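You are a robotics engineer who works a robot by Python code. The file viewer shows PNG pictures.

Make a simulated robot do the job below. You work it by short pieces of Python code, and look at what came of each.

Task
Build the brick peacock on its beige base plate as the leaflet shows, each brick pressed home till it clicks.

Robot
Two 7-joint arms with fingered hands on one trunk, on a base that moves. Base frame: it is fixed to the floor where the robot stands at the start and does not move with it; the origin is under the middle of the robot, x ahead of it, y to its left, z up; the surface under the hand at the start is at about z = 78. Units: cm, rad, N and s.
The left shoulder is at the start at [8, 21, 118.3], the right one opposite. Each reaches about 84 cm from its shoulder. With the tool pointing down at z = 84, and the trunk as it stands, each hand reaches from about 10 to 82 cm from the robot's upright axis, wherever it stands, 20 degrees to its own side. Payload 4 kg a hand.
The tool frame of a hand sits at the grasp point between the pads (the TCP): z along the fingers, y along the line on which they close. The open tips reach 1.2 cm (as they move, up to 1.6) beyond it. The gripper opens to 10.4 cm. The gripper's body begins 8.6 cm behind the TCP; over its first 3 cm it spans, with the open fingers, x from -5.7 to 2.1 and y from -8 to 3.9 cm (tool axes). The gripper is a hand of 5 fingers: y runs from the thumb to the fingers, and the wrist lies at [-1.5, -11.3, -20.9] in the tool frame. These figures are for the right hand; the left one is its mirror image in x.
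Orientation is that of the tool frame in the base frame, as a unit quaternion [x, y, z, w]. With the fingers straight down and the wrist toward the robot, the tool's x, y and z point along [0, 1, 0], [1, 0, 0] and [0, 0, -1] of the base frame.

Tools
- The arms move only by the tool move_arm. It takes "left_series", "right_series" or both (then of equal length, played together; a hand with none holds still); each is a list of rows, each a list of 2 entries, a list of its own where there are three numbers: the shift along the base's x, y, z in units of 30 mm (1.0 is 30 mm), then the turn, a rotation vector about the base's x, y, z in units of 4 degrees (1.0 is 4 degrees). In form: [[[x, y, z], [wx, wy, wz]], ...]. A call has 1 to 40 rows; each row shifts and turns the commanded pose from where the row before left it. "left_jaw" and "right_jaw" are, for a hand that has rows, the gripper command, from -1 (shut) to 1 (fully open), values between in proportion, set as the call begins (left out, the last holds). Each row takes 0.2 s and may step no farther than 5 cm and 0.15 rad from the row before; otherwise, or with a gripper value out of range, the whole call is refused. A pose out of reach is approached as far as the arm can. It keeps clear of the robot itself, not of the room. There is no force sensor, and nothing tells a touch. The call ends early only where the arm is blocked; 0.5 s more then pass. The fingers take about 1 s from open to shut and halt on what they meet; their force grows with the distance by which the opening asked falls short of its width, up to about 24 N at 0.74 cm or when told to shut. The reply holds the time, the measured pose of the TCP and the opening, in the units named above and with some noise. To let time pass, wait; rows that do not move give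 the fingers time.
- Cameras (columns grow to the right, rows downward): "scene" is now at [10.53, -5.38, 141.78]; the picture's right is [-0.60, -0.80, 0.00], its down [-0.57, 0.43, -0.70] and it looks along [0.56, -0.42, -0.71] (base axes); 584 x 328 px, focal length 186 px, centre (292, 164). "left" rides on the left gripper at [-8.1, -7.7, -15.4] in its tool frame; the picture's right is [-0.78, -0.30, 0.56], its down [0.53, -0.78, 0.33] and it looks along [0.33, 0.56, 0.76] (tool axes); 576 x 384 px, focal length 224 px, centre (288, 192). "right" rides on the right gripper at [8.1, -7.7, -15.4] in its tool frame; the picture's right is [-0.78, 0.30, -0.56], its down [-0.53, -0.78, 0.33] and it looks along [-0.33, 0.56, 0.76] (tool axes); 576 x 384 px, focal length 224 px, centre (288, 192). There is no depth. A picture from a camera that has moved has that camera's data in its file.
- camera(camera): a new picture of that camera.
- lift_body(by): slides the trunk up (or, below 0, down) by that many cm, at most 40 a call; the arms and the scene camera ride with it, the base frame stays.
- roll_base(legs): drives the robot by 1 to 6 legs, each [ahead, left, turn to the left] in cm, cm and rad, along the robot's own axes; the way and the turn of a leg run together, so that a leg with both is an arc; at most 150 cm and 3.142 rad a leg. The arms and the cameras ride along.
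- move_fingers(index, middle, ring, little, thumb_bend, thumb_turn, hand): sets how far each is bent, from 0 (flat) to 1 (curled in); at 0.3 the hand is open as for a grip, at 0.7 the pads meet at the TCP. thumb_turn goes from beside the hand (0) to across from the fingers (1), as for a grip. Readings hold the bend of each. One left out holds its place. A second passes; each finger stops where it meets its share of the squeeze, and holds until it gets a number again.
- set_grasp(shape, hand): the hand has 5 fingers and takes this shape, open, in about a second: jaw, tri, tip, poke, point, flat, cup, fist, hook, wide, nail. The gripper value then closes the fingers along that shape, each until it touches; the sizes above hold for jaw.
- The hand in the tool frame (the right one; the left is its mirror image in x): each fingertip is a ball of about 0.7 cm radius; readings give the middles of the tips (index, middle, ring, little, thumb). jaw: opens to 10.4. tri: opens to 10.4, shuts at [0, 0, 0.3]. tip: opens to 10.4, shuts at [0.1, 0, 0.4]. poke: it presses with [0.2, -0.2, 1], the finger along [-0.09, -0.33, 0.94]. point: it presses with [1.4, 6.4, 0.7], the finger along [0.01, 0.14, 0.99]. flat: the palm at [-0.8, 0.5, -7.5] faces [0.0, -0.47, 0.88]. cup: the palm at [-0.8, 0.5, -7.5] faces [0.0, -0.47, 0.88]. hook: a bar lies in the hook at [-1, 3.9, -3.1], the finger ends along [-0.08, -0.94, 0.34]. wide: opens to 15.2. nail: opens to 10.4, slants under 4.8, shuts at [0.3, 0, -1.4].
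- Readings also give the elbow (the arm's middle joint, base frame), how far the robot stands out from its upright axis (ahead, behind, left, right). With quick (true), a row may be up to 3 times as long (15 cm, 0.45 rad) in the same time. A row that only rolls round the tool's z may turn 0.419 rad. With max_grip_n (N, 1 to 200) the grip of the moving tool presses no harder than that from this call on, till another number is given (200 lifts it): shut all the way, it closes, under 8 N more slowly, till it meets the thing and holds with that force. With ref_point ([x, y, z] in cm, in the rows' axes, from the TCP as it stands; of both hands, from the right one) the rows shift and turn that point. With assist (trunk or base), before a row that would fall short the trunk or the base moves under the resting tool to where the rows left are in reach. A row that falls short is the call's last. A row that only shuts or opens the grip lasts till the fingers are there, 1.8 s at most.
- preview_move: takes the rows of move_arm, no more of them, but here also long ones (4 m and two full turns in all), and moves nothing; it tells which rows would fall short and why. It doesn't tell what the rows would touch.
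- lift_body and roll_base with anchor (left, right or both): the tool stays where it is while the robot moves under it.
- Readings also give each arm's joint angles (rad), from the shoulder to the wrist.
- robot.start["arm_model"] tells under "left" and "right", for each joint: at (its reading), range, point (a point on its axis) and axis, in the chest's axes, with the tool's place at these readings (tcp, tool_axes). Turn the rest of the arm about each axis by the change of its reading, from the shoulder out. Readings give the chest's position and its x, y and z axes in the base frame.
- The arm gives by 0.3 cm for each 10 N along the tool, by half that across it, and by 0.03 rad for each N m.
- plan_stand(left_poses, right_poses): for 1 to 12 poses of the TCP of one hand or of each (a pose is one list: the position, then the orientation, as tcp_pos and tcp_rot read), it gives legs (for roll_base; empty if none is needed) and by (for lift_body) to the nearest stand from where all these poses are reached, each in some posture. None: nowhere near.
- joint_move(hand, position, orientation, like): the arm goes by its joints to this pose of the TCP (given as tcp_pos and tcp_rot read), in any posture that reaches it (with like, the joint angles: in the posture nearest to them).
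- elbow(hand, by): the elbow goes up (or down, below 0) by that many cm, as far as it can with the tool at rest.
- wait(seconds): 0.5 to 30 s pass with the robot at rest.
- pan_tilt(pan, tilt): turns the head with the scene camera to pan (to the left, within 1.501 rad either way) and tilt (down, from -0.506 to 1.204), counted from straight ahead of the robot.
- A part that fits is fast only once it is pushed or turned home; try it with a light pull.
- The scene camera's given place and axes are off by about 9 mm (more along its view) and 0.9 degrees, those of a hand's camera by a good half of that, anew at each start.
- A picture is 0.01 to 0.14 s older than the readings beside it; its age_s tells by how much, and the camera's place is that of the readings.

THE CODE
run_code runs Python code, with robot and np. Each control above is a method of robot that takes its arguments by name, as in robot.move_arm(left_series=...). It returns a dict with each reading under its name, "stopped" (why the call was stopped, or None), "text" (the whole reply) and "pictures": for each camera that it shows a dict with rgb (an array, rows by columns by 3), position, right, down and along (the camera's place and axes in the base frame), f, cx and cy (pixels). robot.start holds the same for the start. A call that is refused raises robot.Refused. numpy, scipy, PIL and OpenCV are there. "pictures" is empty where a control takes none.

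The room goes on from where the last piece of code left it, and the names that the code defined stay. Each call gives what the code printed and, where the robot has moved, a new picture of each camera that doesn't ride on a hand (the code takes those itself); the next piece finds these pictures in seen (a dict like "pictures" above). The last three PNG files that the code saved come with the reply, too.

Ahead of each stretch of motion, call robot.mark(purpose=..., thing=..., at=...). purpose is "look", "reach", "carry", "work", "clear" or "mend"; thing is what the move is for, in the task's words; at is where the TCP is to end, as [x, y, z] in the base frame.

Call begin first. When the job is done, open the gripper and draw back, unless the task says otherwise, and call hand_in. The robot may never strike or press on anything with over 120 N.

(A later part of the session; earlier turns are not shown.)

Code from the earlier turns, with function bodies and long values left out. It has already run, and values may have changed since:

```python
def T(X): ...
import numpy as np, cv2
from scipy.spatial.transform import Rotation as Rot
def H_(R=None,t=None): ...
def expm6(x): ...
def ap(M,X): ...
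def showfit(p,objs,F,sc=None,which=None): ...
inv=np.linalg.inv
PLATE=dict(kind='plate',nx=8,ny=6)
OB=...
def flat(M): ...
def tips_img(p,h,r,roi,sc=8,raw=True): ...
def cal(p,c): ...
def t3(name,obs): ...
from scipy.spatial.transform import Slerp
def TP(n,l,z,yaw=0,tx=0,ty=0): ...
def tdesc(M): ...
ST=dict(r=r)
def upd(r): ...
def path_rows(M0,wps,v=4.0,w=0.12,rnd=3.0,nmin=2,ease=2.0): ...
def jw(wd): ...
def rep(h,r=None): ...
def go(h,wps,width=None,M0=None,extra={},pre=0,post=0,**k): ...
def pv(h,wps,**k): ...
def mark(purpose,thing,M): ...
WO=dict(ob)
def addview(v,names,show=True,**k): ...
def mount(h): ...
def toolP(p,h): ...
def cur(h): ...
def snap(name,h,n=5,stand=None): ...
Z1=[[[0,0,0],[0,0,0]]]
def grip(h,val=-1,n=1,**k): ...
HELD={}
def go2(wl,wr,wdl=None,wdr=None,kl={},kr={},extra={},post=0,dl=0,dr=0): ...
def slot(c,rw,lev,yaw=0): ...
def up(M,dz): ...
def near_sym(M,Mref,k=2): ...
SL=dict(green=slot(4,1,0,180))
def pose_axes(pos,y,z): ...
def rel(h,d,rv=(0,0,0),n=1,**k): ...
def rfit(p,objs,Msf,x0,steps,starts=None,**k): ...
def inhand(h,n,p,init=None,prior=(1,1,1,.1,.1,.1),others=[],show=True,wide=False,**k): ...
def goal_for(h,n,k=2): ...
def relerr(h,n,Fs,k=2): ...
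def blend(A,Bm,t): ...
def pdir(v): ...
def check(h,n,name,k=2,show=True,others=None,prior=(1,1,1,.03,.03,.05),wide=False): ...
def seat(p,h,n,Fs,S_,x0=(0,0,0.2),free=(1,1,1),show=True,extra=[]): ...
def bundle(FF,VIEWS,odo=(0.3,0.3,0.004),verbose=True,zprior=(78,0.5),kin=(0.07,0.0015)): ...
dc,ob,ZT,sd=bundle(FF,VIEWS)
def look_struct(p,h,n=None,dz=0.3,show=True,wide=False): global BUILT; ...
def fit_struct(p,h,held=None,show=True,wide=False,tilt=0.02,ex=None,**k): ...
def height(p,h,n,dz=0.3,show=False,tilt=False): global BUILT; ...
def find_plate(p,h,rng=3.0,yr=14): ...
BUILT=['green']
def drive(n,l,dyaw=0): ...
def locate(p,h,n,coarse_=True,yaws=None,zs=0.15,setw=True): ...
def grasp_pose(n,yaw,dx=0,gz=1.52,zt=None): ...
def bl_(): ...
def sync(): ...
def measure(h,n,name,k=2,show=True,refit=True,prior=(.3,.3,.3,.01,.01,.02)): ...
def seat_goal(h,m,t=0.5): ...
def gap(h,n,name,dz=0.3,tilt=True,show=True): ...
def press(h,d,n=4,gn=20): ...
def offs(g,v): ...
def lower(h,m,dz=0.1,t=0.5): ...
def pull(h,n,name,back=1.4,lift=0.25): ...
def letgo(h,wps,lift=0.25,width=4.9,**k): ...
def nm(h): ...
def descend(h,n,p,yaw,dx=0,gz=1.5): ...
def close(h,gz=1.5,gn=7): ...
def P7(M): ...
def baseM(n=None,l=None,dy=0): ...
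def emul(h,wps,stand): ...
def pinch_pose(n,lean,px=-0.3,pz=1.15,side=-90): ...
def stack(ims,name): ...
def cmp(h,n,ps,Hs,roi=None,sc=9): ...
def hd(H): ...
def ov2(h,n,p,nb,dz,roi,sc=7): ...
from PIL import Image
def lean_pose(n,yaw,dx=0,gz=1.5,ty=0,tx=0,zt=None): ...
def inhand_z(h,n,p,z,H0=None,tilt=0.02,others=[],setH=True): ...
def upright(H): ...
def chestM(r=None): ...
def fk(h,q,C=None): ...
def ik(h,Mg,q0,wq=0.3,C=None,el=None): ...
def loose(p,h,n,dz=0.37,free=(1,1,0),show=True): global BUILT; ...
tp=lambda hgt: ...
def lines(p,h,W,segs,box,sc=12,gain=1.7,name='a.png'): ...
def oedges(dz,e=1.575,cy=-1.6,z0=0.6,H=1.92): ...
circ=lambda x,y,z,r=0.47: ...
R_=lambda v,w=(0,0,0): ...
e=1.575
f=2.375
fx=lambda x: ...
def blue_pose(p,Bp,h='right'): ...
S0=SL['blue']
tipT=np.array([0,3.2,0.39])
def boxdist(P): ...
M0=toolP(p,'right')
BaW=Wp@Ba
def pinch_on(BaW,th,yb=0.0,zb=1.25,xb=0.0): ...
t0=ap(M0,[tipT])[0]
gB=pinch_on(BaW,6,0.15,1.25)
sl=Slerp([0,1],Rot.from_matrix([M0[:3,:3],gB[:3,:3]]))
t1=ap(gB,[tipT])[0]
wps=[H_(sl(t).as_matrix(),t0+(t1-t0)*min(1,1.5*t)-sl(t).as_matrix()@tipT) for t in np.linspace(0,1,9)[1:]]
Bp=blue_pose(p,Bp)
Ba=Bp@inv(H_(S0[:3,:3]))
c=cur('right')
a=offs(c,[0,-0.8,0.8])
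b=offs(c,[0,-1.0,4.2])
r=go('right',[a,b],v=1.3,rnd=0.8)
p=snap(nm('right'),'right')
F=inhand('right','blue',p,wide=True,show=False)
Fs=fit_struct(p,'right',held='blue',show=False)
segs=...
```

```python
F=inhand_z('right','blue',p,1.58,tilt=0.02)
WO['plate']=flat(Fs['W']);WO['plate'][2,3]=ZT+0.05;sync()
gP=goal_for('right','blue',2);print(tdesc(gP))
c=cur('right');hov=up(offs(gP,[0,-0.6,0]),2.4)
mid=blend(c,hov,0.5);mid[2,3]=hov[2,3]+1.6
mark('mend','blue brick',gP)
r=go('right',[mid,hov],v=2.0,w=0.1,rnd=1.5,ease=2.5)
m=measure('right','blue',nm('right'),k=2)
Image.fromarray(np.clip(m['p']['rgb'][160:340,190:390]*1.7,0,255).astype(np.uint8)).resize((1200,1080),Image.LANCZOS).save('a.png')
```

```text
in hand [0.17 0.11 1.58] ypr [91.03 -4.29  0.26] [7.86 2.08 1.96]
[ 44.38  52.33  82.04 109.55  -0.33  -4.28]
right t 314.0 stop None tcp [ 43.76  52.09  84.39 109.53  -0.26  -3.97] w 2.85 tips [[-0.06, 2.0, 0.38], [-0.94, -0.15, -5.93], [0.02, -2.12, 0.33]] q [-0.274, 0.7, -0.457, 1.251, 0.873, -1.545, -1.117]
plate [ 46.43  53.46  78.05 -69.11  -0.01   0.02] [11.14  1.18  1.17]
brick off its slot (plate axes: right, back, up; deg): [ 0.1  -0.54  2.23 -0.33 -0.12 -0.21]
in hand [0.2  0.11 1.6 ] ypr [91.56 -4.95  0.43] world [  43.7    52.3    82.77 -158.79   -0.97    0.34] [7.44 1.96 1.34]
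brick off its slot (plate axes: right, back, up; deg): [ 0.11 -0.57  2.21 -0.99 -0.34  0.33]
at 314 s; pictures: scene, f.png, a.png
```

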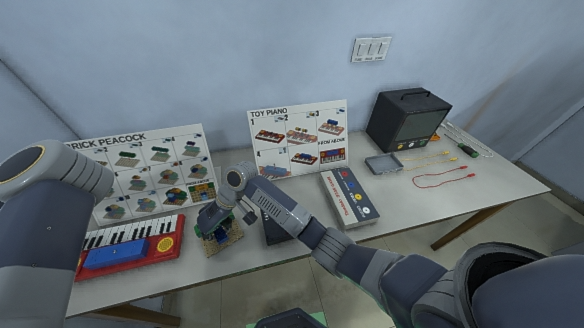

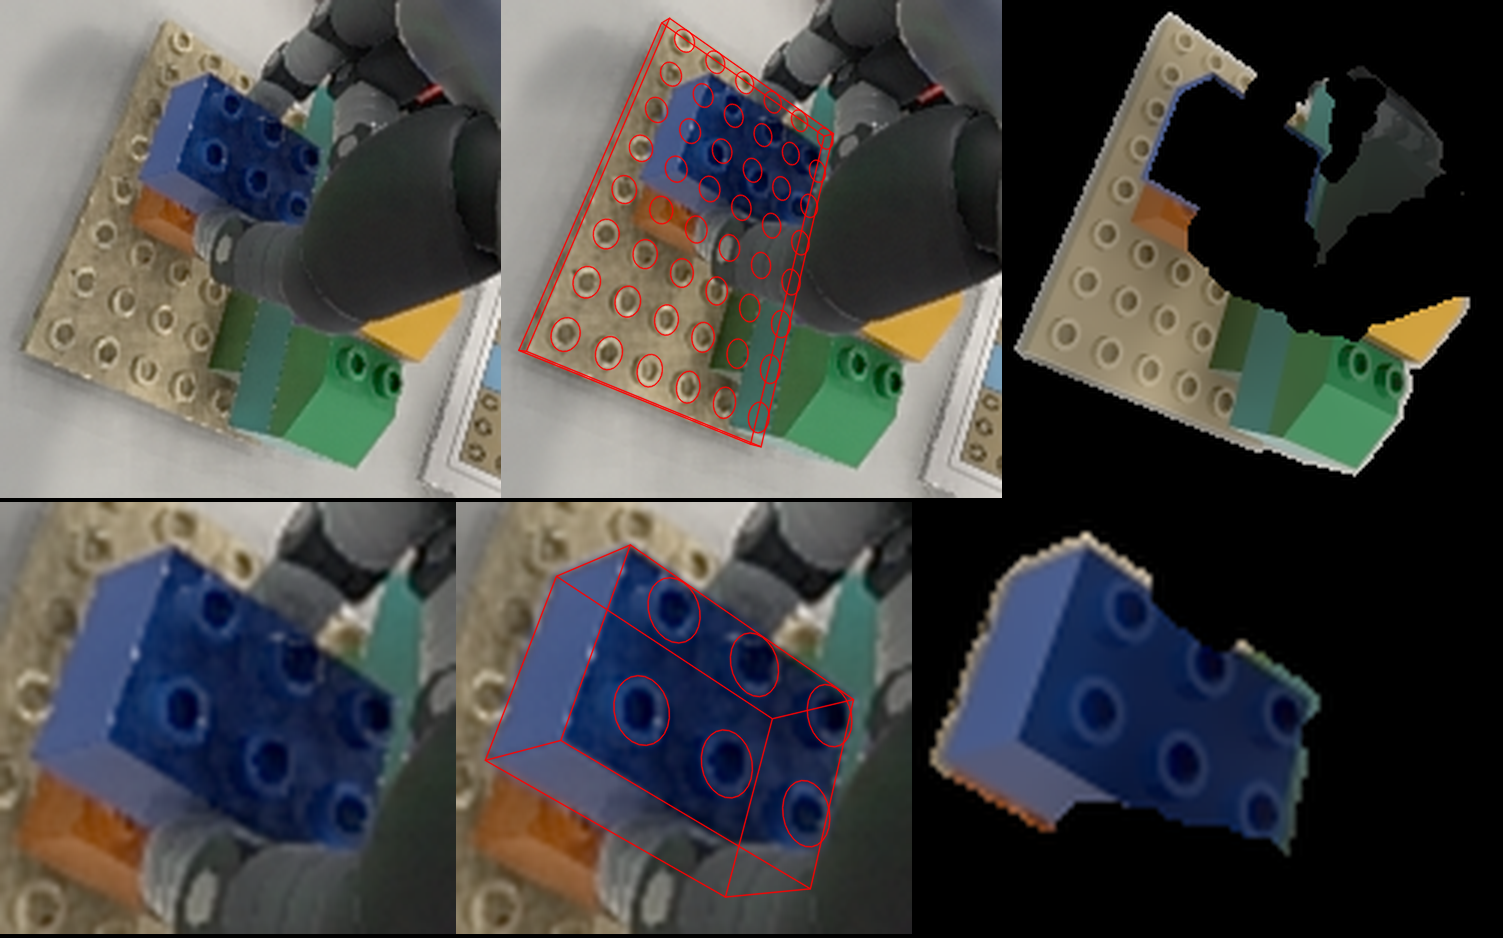

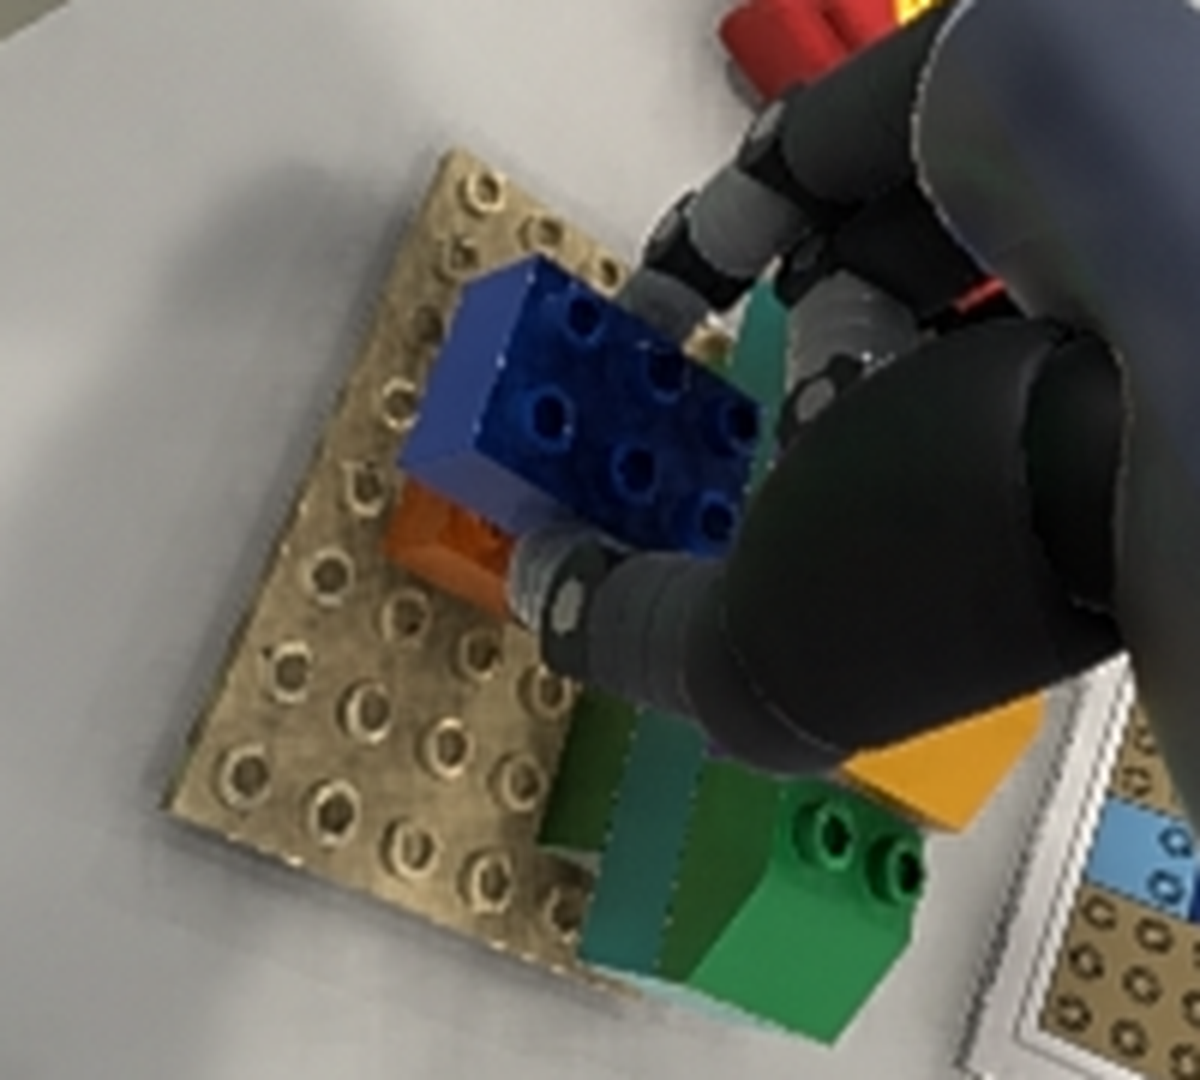

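```python
g=seat_goal('right',m,0.5);M0=toolP(m['p'],'right')
a=path_rows(M0,[up(g,0.9)],v=0.7,ease=1.5,w=0.05)+Z1+path_rows(up(g,0.9),[up(g,0.2)],v=0.35,ease=1.0)
r=upd(robot.move_arm(right_series=a));rep('right')
p=snap(nm('right'),'right');Fs,F=loose(p,'right','blue',free=(1,1,1));Fs,F=loose(p,'right','blue',dz=0.37)
print('chest',ST['r']['chest axes'][0][2],ap(inv(Fs['W'])@toolP(p,'right'),np.array(ST['r']['right_fingertips'])))
Image.fromarray(np.clip(p['rgb'][190:330,210:370]*1.7,0,255).astype(np.uint8)).resize((1280,1120),Image.LANCZOS).save('a.png')
```

```text
right t 315.9 stop None tcp [ 44.36  52.54  82.32 109.65  -0.61  -4.83] w 2.85 tips [[-0.06, 2.0, 0.38], [-0.94, -0.15, -5.93], [0.02, -2.12, 0.33]] q [-0.279, 0.682, -0.461, 1.203, 0.866, -1.485, -1.168]
plate [ 46.4   53.33  78.1  -69.21   0.06   0.28] [11.28  1.21  1.14]
right,back [-0.11 -0.02] dz 0.2979409106420427 rot [-0.55 -0.23  0.49] [7.12 2.14 1.45]
plate [ 46.4   53.33  78.1  -69.21   0.06   0.28] [11.28  1.21  1.14]
right,back [-0.07 -0.05] dz 0.37 rot [-0.54 -0.4   0.41] [7.23 2.13 1.45]
chest -0.0025 [[-1.99 -2.21  4.06]
 [ 0.21 -1.88 10.41]
 [ 0.58 -0.38 11.06]
 [ 0.8   0.8  11.84]
 [ 2.12 -2.38  4.07]]
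at 316 s; pictures: scene, h.png, a.png
```

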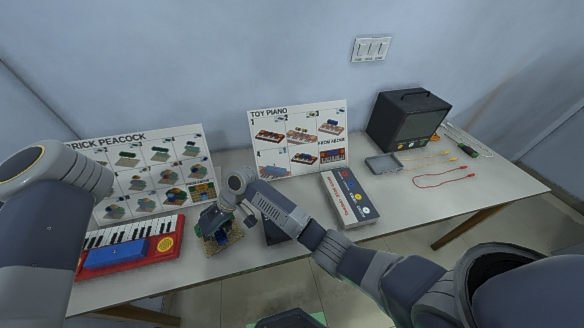

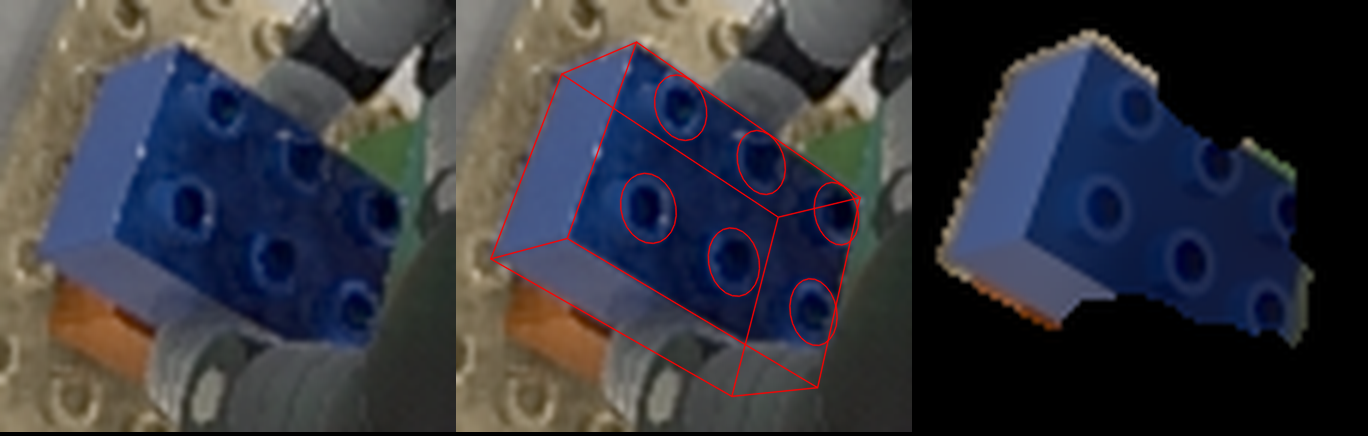

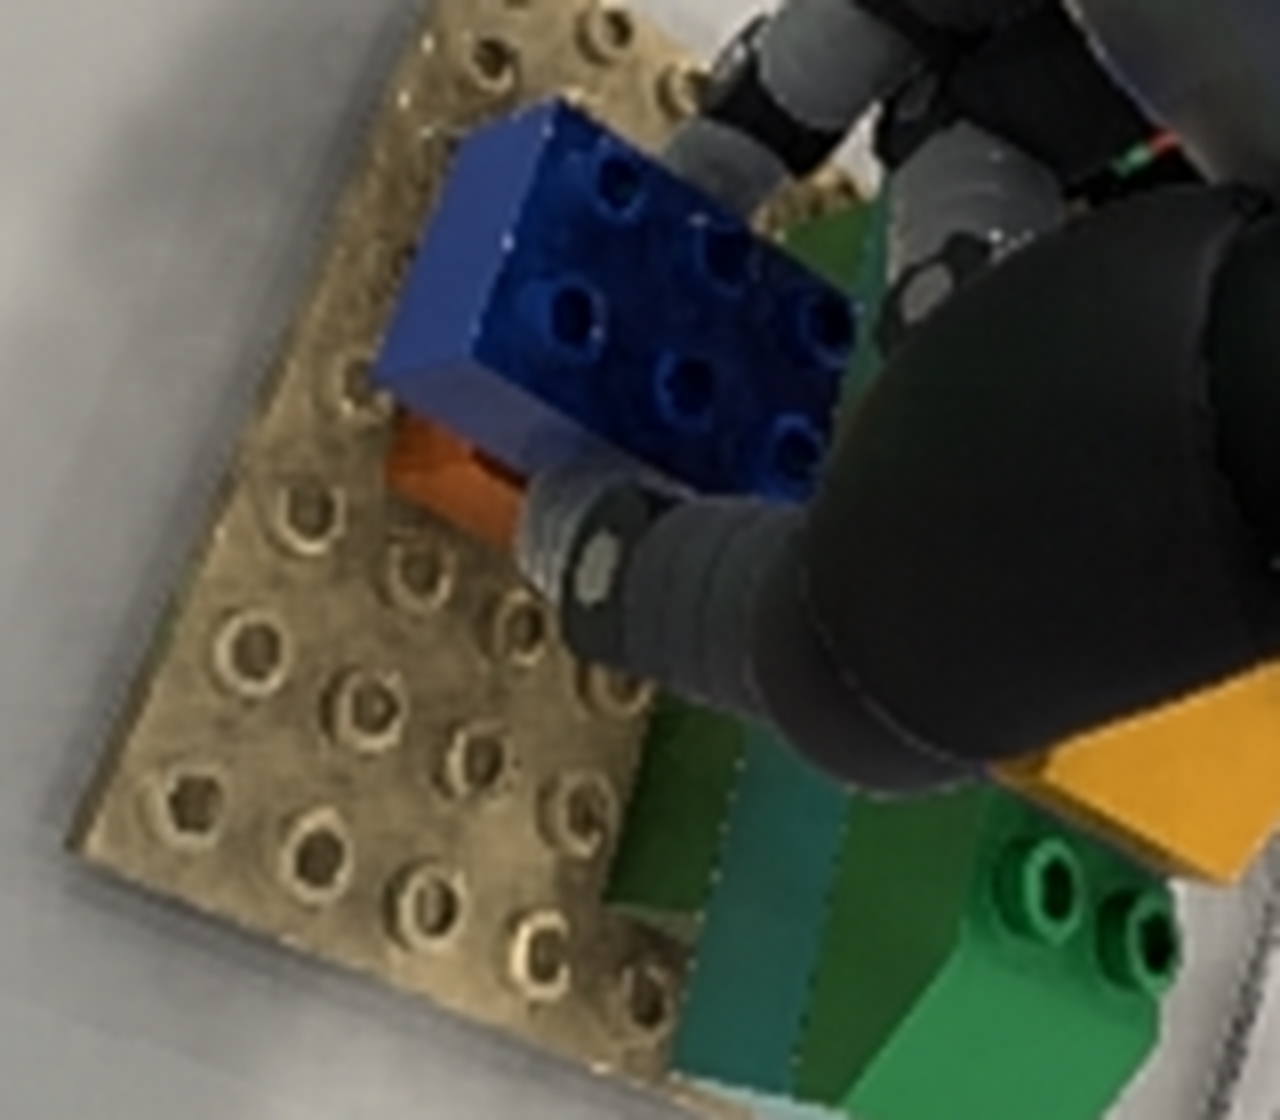

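```python
WO['plate']=flat(Fs['W']);sync()
d=pdir([0.08,0.04,0])
a=[R_(d+[0,0,0.1],(0,0,-0.2)),R_([0,0,0]),R_([0,0,-0.12]),R_([0,0,0])]
r=upd(robot.move_arm(right_series=a));rep('right')
p=snap(nm('right'),'right');Fs,F=loose(p,'right','blue',free=(1,1,1),show=False);Fs,F=loose(p,'right','blue',dz=0.36)
Image.fromarray(np.clip(p['rgb'][190:330,210:370]*1.7,0,255).astype(np.uint8)).resize((1280,1120),Image.LANCZOS).save('a.png')
```

```text
right t 316.7 stop None tcp [ 44.27  52.49  82.31 109.65  -0.5   -4.86] w 2.85 tips [[-0.06, 2.0, 0.38], [-0.94, -0.15, -5.93], [0.02, -2.12, 0.33]] q [-0.276, 0.684, -0.459, 1.203, 0.866, -1.485, -1.169]
plate [ 46.5   53.44  77.99 -69.43   0.04   0.07] [11.01  1.15  1.04]
right,back [-0.03 -0.02] dz 0.30782810157174073 rot [-0.38 -0.07  0.61] [6.92 2.02 1.39]
plate [ 46.5   53.44  77.99 -69.43   0.04   0.06] [11.02  1.15  1.04]
right,back [ 0.01 -0.05] dz 0.36 rot [-0.57 -0.26  0.66] [6.98 2.01 1.4 ]
at 317 s; pictures: scene, h.png, a.png
```

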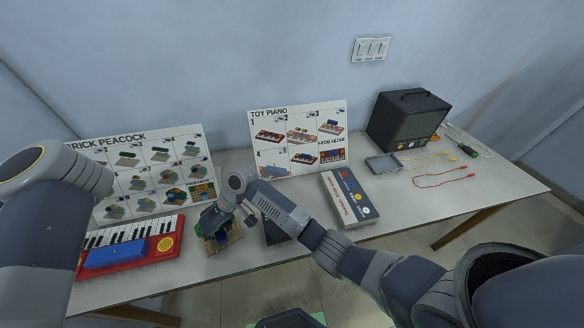

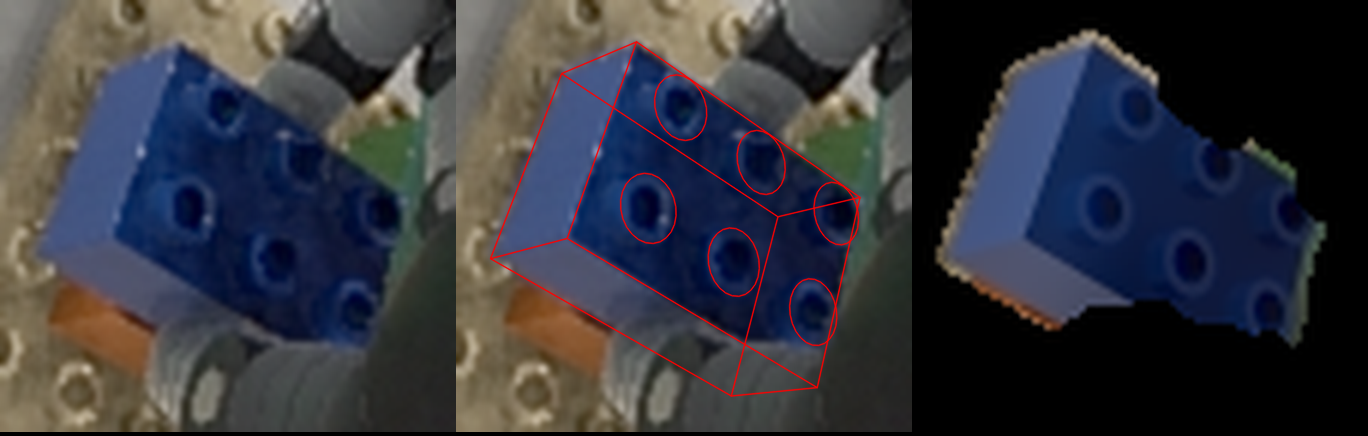

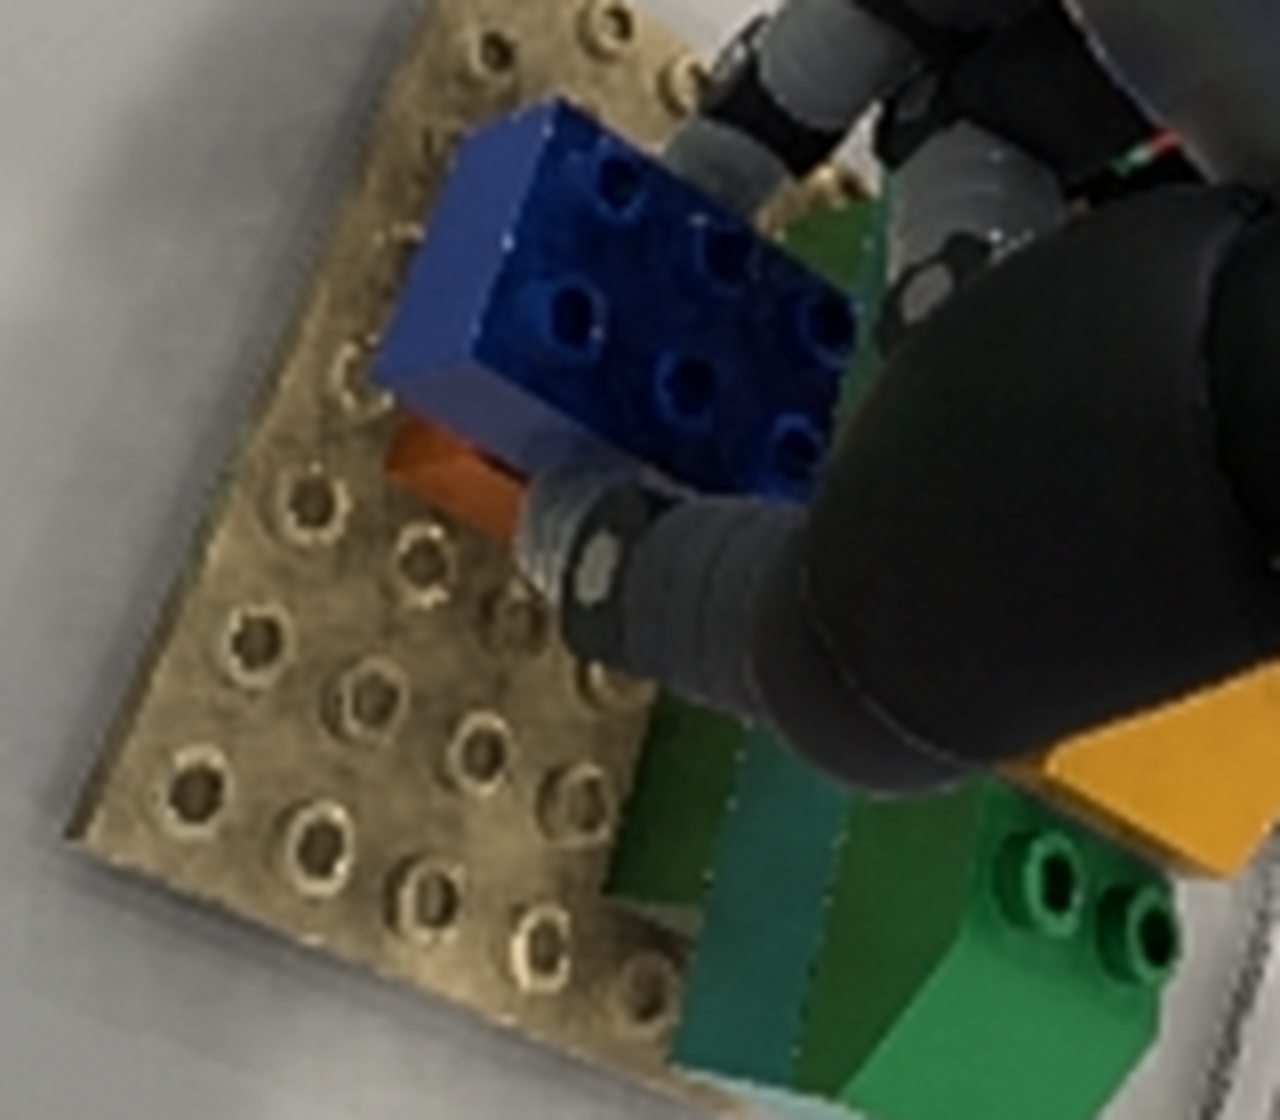

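```python
c=cur('right');Wp=Fs['W'];Rr=TP(0,0,0,109.6,0,-6)[:3,:3];M0=toolP(p,'right')
tp=lambda hgt,y=-1.6:H_(Rr,ap(Wp,[[0,y,hgt]])[0]-Rr@np.array([0,-0.05,0.35]))
gT=tp(6.5);mid=M0.copy();mid[2,3]=gT[2,3]-0.6
r=go('right',[mid,gT],M0=M0,width=4.3,pre=2,v=1.2,rnd=0.5)
p=snap(nm('right'),'right');Fs,F=loose(p,'right','blue',free=(1,1,1),show=False);Fs,F=loose(p,'right','blue',dz=0.36)
Image.fromarray(np.clip(p['rgb'][190:330,210:370]*1.7,0,255).astype(np.uint8)).resize((1280,1120),Image.LANCZOS).save('a.png')
```

```text
right t 319.2 stop None tcp [ 44.96  52.79  84.55 109.15   0.08  -6.09] w 4.34 tips [[-0.06, 2.77, 0.4], [-0.92, -0.38, -4.78], [0.03, -2.97, 0.29]] q [-0.284, 0.721, -0.457, 1.23, 0.857, -1.513, -1.126]
plate [ 46.43  53.41  78.38 -67.21  -0.49  -3.93] [16.61  1.99  2.07]
right,back [-0.43  0.75] dz -0.12874520354326152 rot [11.45 -4.29  1.89] [7.76 2.15 1.58]
plate [ 46.43  53.41  78.38 -67.17  -0.55  -3.96] [16.61  2.    2.05]
right,back [-0.14  0.39] dz 0.36 rot [10.69 -5.2   1.44] [8.91 2.73 2.21]
at 319 s; pictures: scene, h.png, a.png
```

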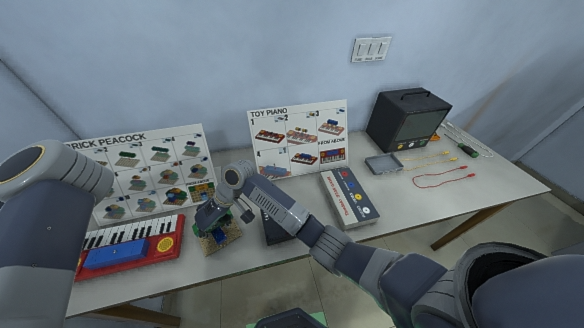

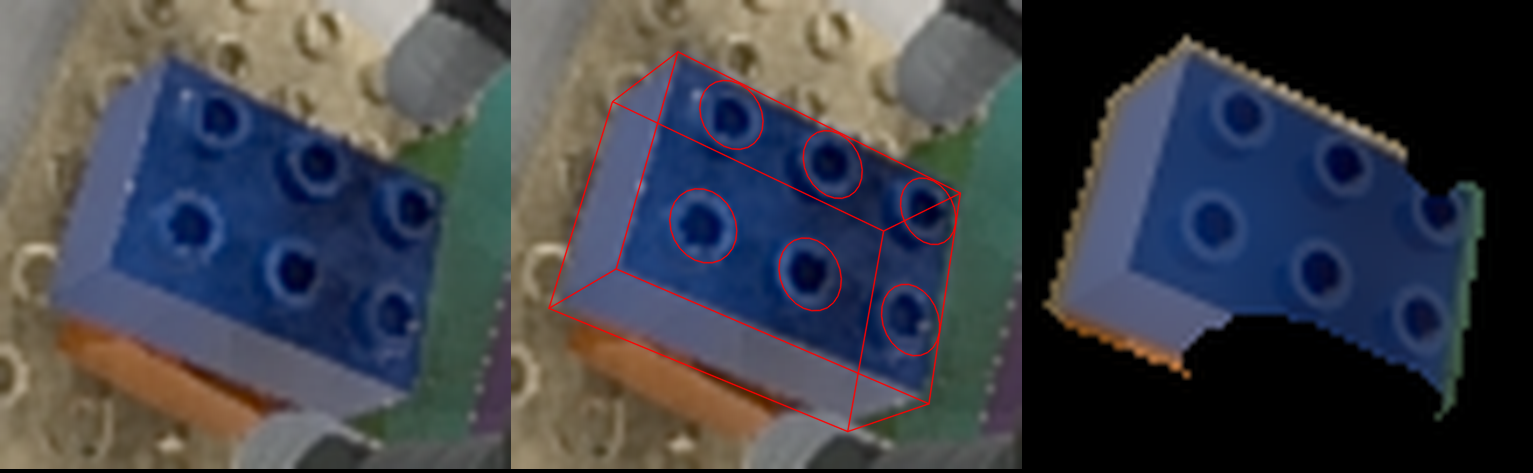

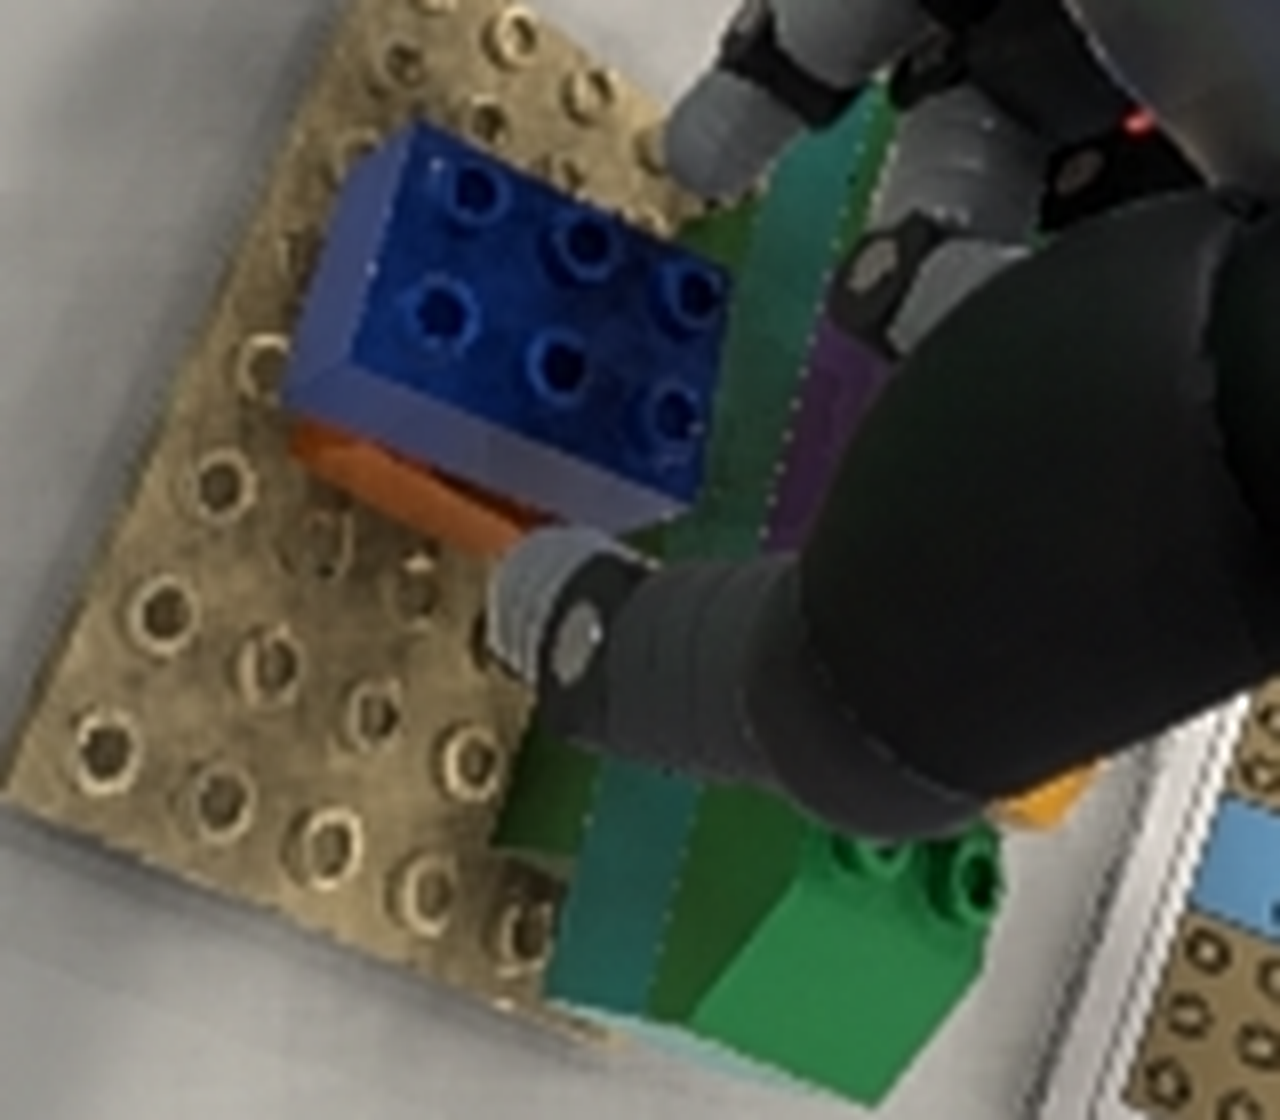

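```python
WO['plate']=Wp.copy();sync()
def struct_with(p,h,n,Bp,**k):
    global BUILT
    S_=SL[n];B0=list(BUILT);SL[n]=Bp;BUILT=[b for b in B0 if b!=n]+[n]
    try: Fs=fit_struct(p,h,show=False,ex=n,**k)
    finally: SL[n]=S_;BUILT=B0
    return Fs
def free_pose(p,h,n,Bp,wide=False,show=True):
    Fs=struct_with(p,h,n,Bp,wide=wide);M=Fs['Ms'][0];names=['plate']+[b for b in BUILT if b!=n]
    F=rfit(p,[OB[n]]+[OB[b] for b in names],lambda x:[M@Bp@expm6(x)]+[M]+[M@SL[b] for b in names[1:]],np.zeros(6),[.03,.03,.04,.012,.012,.012],prior=(.5,.5,.5,.2,.2,.2),focus=[0])
    Bn=inv(M)@F['Ms'][0];Ba=Bn@inv(H_(SL[n][:3,:3]));print(n,'off',Ba[:3,3]-SL[n][:3,3],Rot.from_matrix(Ba[:3,:3]).as_rotvec(degrees=True),F['rms'])
    if show: stack([showfit(p,[PLATE],Fs,which=[0]),showfit(p,[OB[n]],F,which=[0])],'h.png')
    return Fs,Bn,Ba
find_plate(p,'right',rng=1.5,yr=5)
Fs,Bp,Ba=free_pose(p,'right','blue',H_(Rot.from_rotvec([.24,0,0]).as_matrix(),S0[:3,3]+[0,0.1,0.25])@H_(S0[:3,:3]),wide=True)
WO['plate']=Fs['W'];Fs,Bp,Ba=free_pose(p,'right','blue',Bp)
print('bottom corners',ap(Ba,[[e,-f,0],[-e,-f,0],[e,f,0],[-e,f,0]]))
```

```text
coarse plate [ 32.17  46.8   54.04 -70.43]
plate [ 46.98  54.    78.06 -69.45  -0.08   0.01] [11.28  1.11  1.07]
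blue off [-0.08  0.21  0.23] [ 7.7  -4.    4.35] [7.3  2.07 1.44]
plate [ 46.98  54.01  78.06 -69.42  -0.03   0.14] [11.4   1.    1.06]
blue off [-0.09  0.21  0.23] [ 7.57 -3.91  4.34] [7.3  2.07 1.43]
bottom corners [[ 1.67 -4.42  2.56]
 [-1.47 -4.64  2.33]
 [ 1.29  0.27  3.17]
 [-1.84  0.05  2.94]]
at 319 s; pictures: h.png
```

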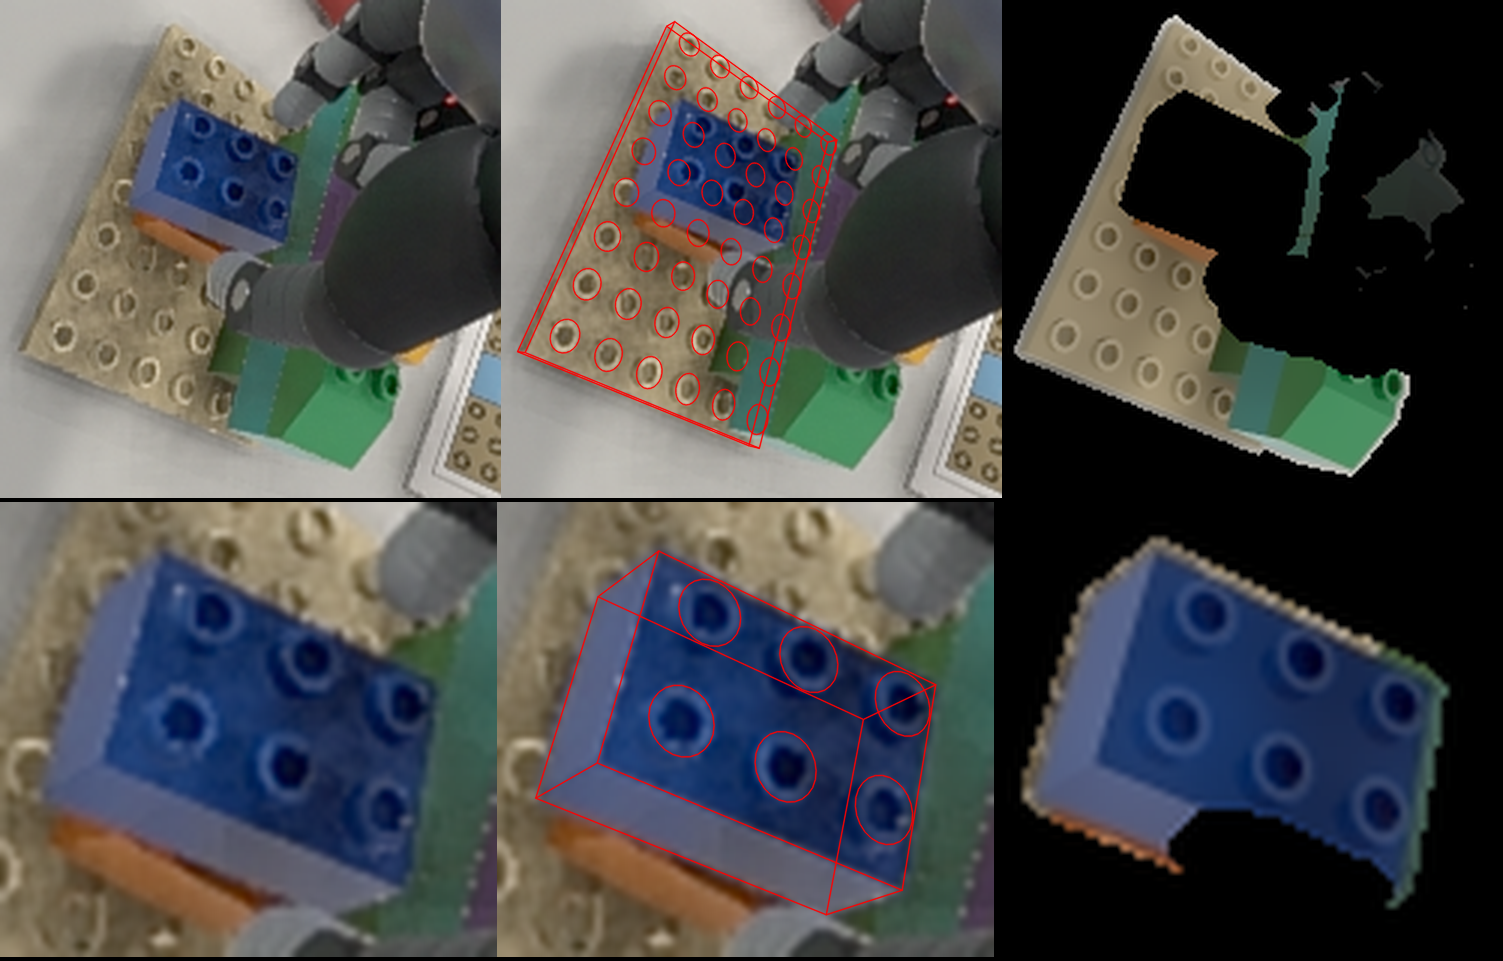

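```python
WO['plate']=Fs['W'];sync();BaW=WO['plate']@Ba
gB=pinch_on(BaW,14,0.8,1.92+0.80);print(tdesc(gB),ap(inv(WO['plate'])@gB,[[0,0,.35]]))
M0=toolP(p,'right');mid=gB.copy();mid[2,3]+=0.7
mark('mend','blue brick',gB)
r=go('right',[mid,gB],M0=M0,v=0.8,w=0.07,rnd=0.5,width=3.6)
p=snap(nm('right'),'right');Fs,Bp,Ba=free_pose(p,'right','blue',Bp);WO['plate']=Fs['W']
print('tips in brick frame',ap(inv(WO['plate']@Ba)@toolP(p,'right'),np.array(ST['r']['right_fingertips']))[[0,4]])
Image.fromarray(np.clip(p['rgb'][190:330,210:370]*1.7,0,255).astype(np.uint8)).resize((1280,1120),Image.LANCZOS).save('a.png')
```

```text
[ 45.05  53.73  83.92 114.64   4.22 -21.56] [[-0.4  -1.76  5.54]]
right t 320.9 stop None tcp [ 45.01  53.75  83.91 114.82   4.04 -21.48] w 3.56 tips [[0.01, 2.54, 0.58], [-0.86, -0.43, -4.68], [-0.07, -2.58, 0.29]] q [-0.262, 0.609, -0.538, 1.393, 0.726, -1.381, -1.279]
plate [ 46.9   53.95  78.   -69.53   0.08   0.12] [12.08  1.4   1.31]
blue off [-0.06  0.2   0.31] [ 7.36 -4.08  4.32] [7.34 1.94 1.55]
tips in brick frame [[-2.64  0.86  2.52]
 [ 2.48  0.9   2.8 ]]
at 321 s; pictures: scene, h.png, a.png
```

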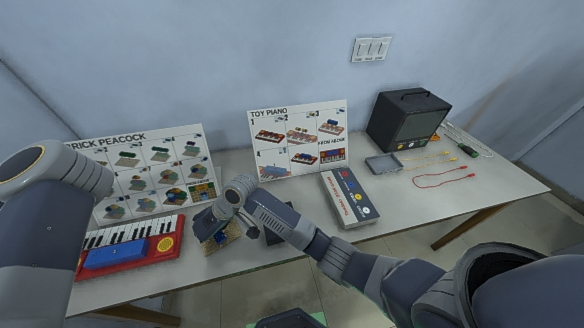

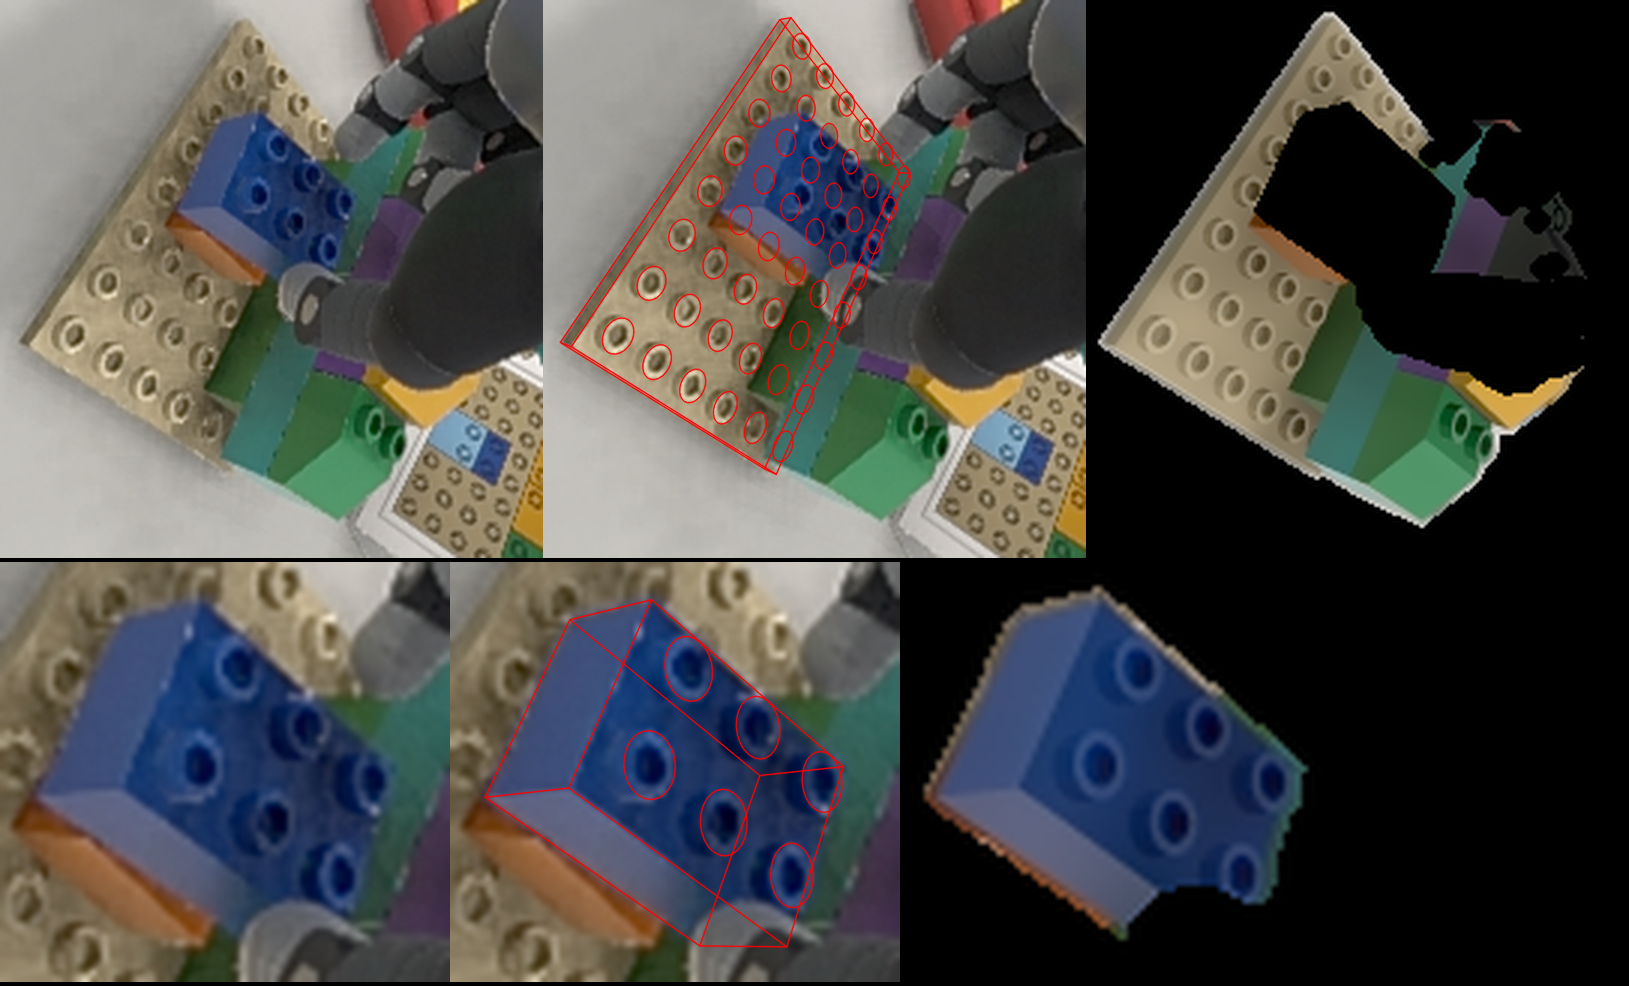

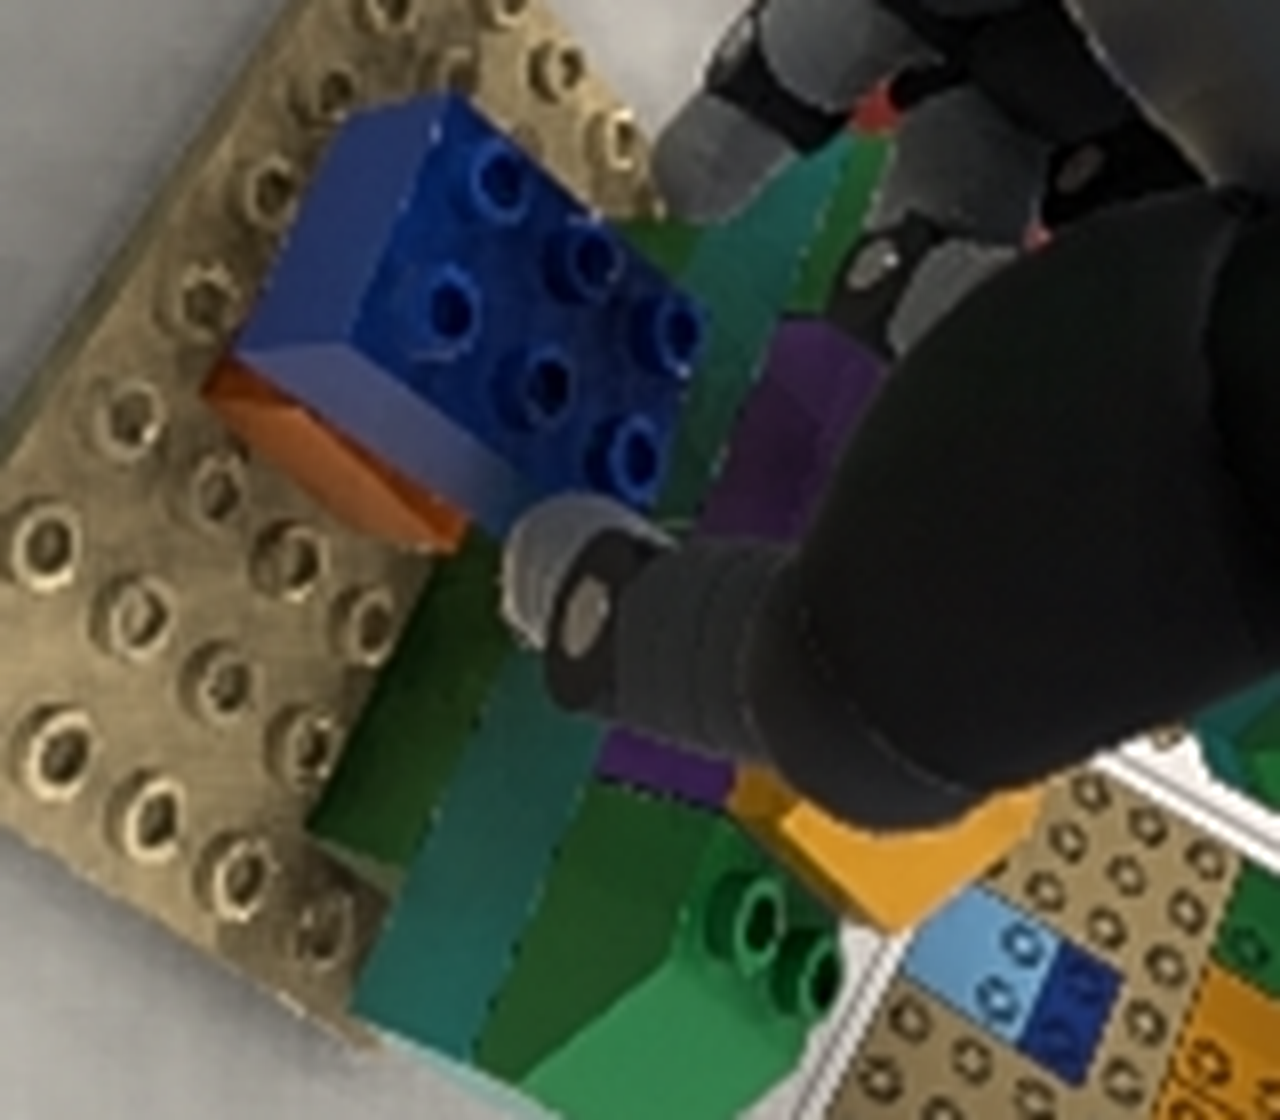

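```python
r=upd(robot.move_arm(right_series=[R_(pdir([0.05,-0.05,-0.08]))]+Z1*5,right_jaw=-1,max_grip_n=5));rep('right')
p=snap(nm('right'),'right');Fs,Bp,Ba=free_pose(p,'right','blue',Bp);WO['plate']=Fs['W']
print('tips in brick frame',ap(inv(WO['plate']@Ba)@toolP(p,'right'),np.array(ST['r']['right_fingertips']))[[0,4]])
Image.fromarray(np.clip(p['rgb'][190:330,210:370]*1.7,0,255).astype(np.uint8)).resize((1280,1120),Image.LANCZOS).save('a.png')
```

```text
right t 322.6 stop None tcp [ 45.04  53.69  83.86 114.93   4.06 -21.49] w 1.63 tips [[0.14, 1.07, 0.29], [-0.82, -0.41, -5.24], [-0.02, -1.52, 0.29]] q [-0.26, 0.609, -0.536, 1.393, 0.728, -1.382, -1.283]
plate [ 46.96  53.94  78.11 -69.41  -0.08  -0.09] [12.17  1.34  1.32]
blue off [-0.09  0.2   0.12] [1.07 0.48 0.43] [7.21 2.5  1.69]
tips in brick frame [[-1.36  0.29  2.85]
 [ 1.2   0.62  3.11]]
at 323 s; pictures: scene, h.png, a.png
```

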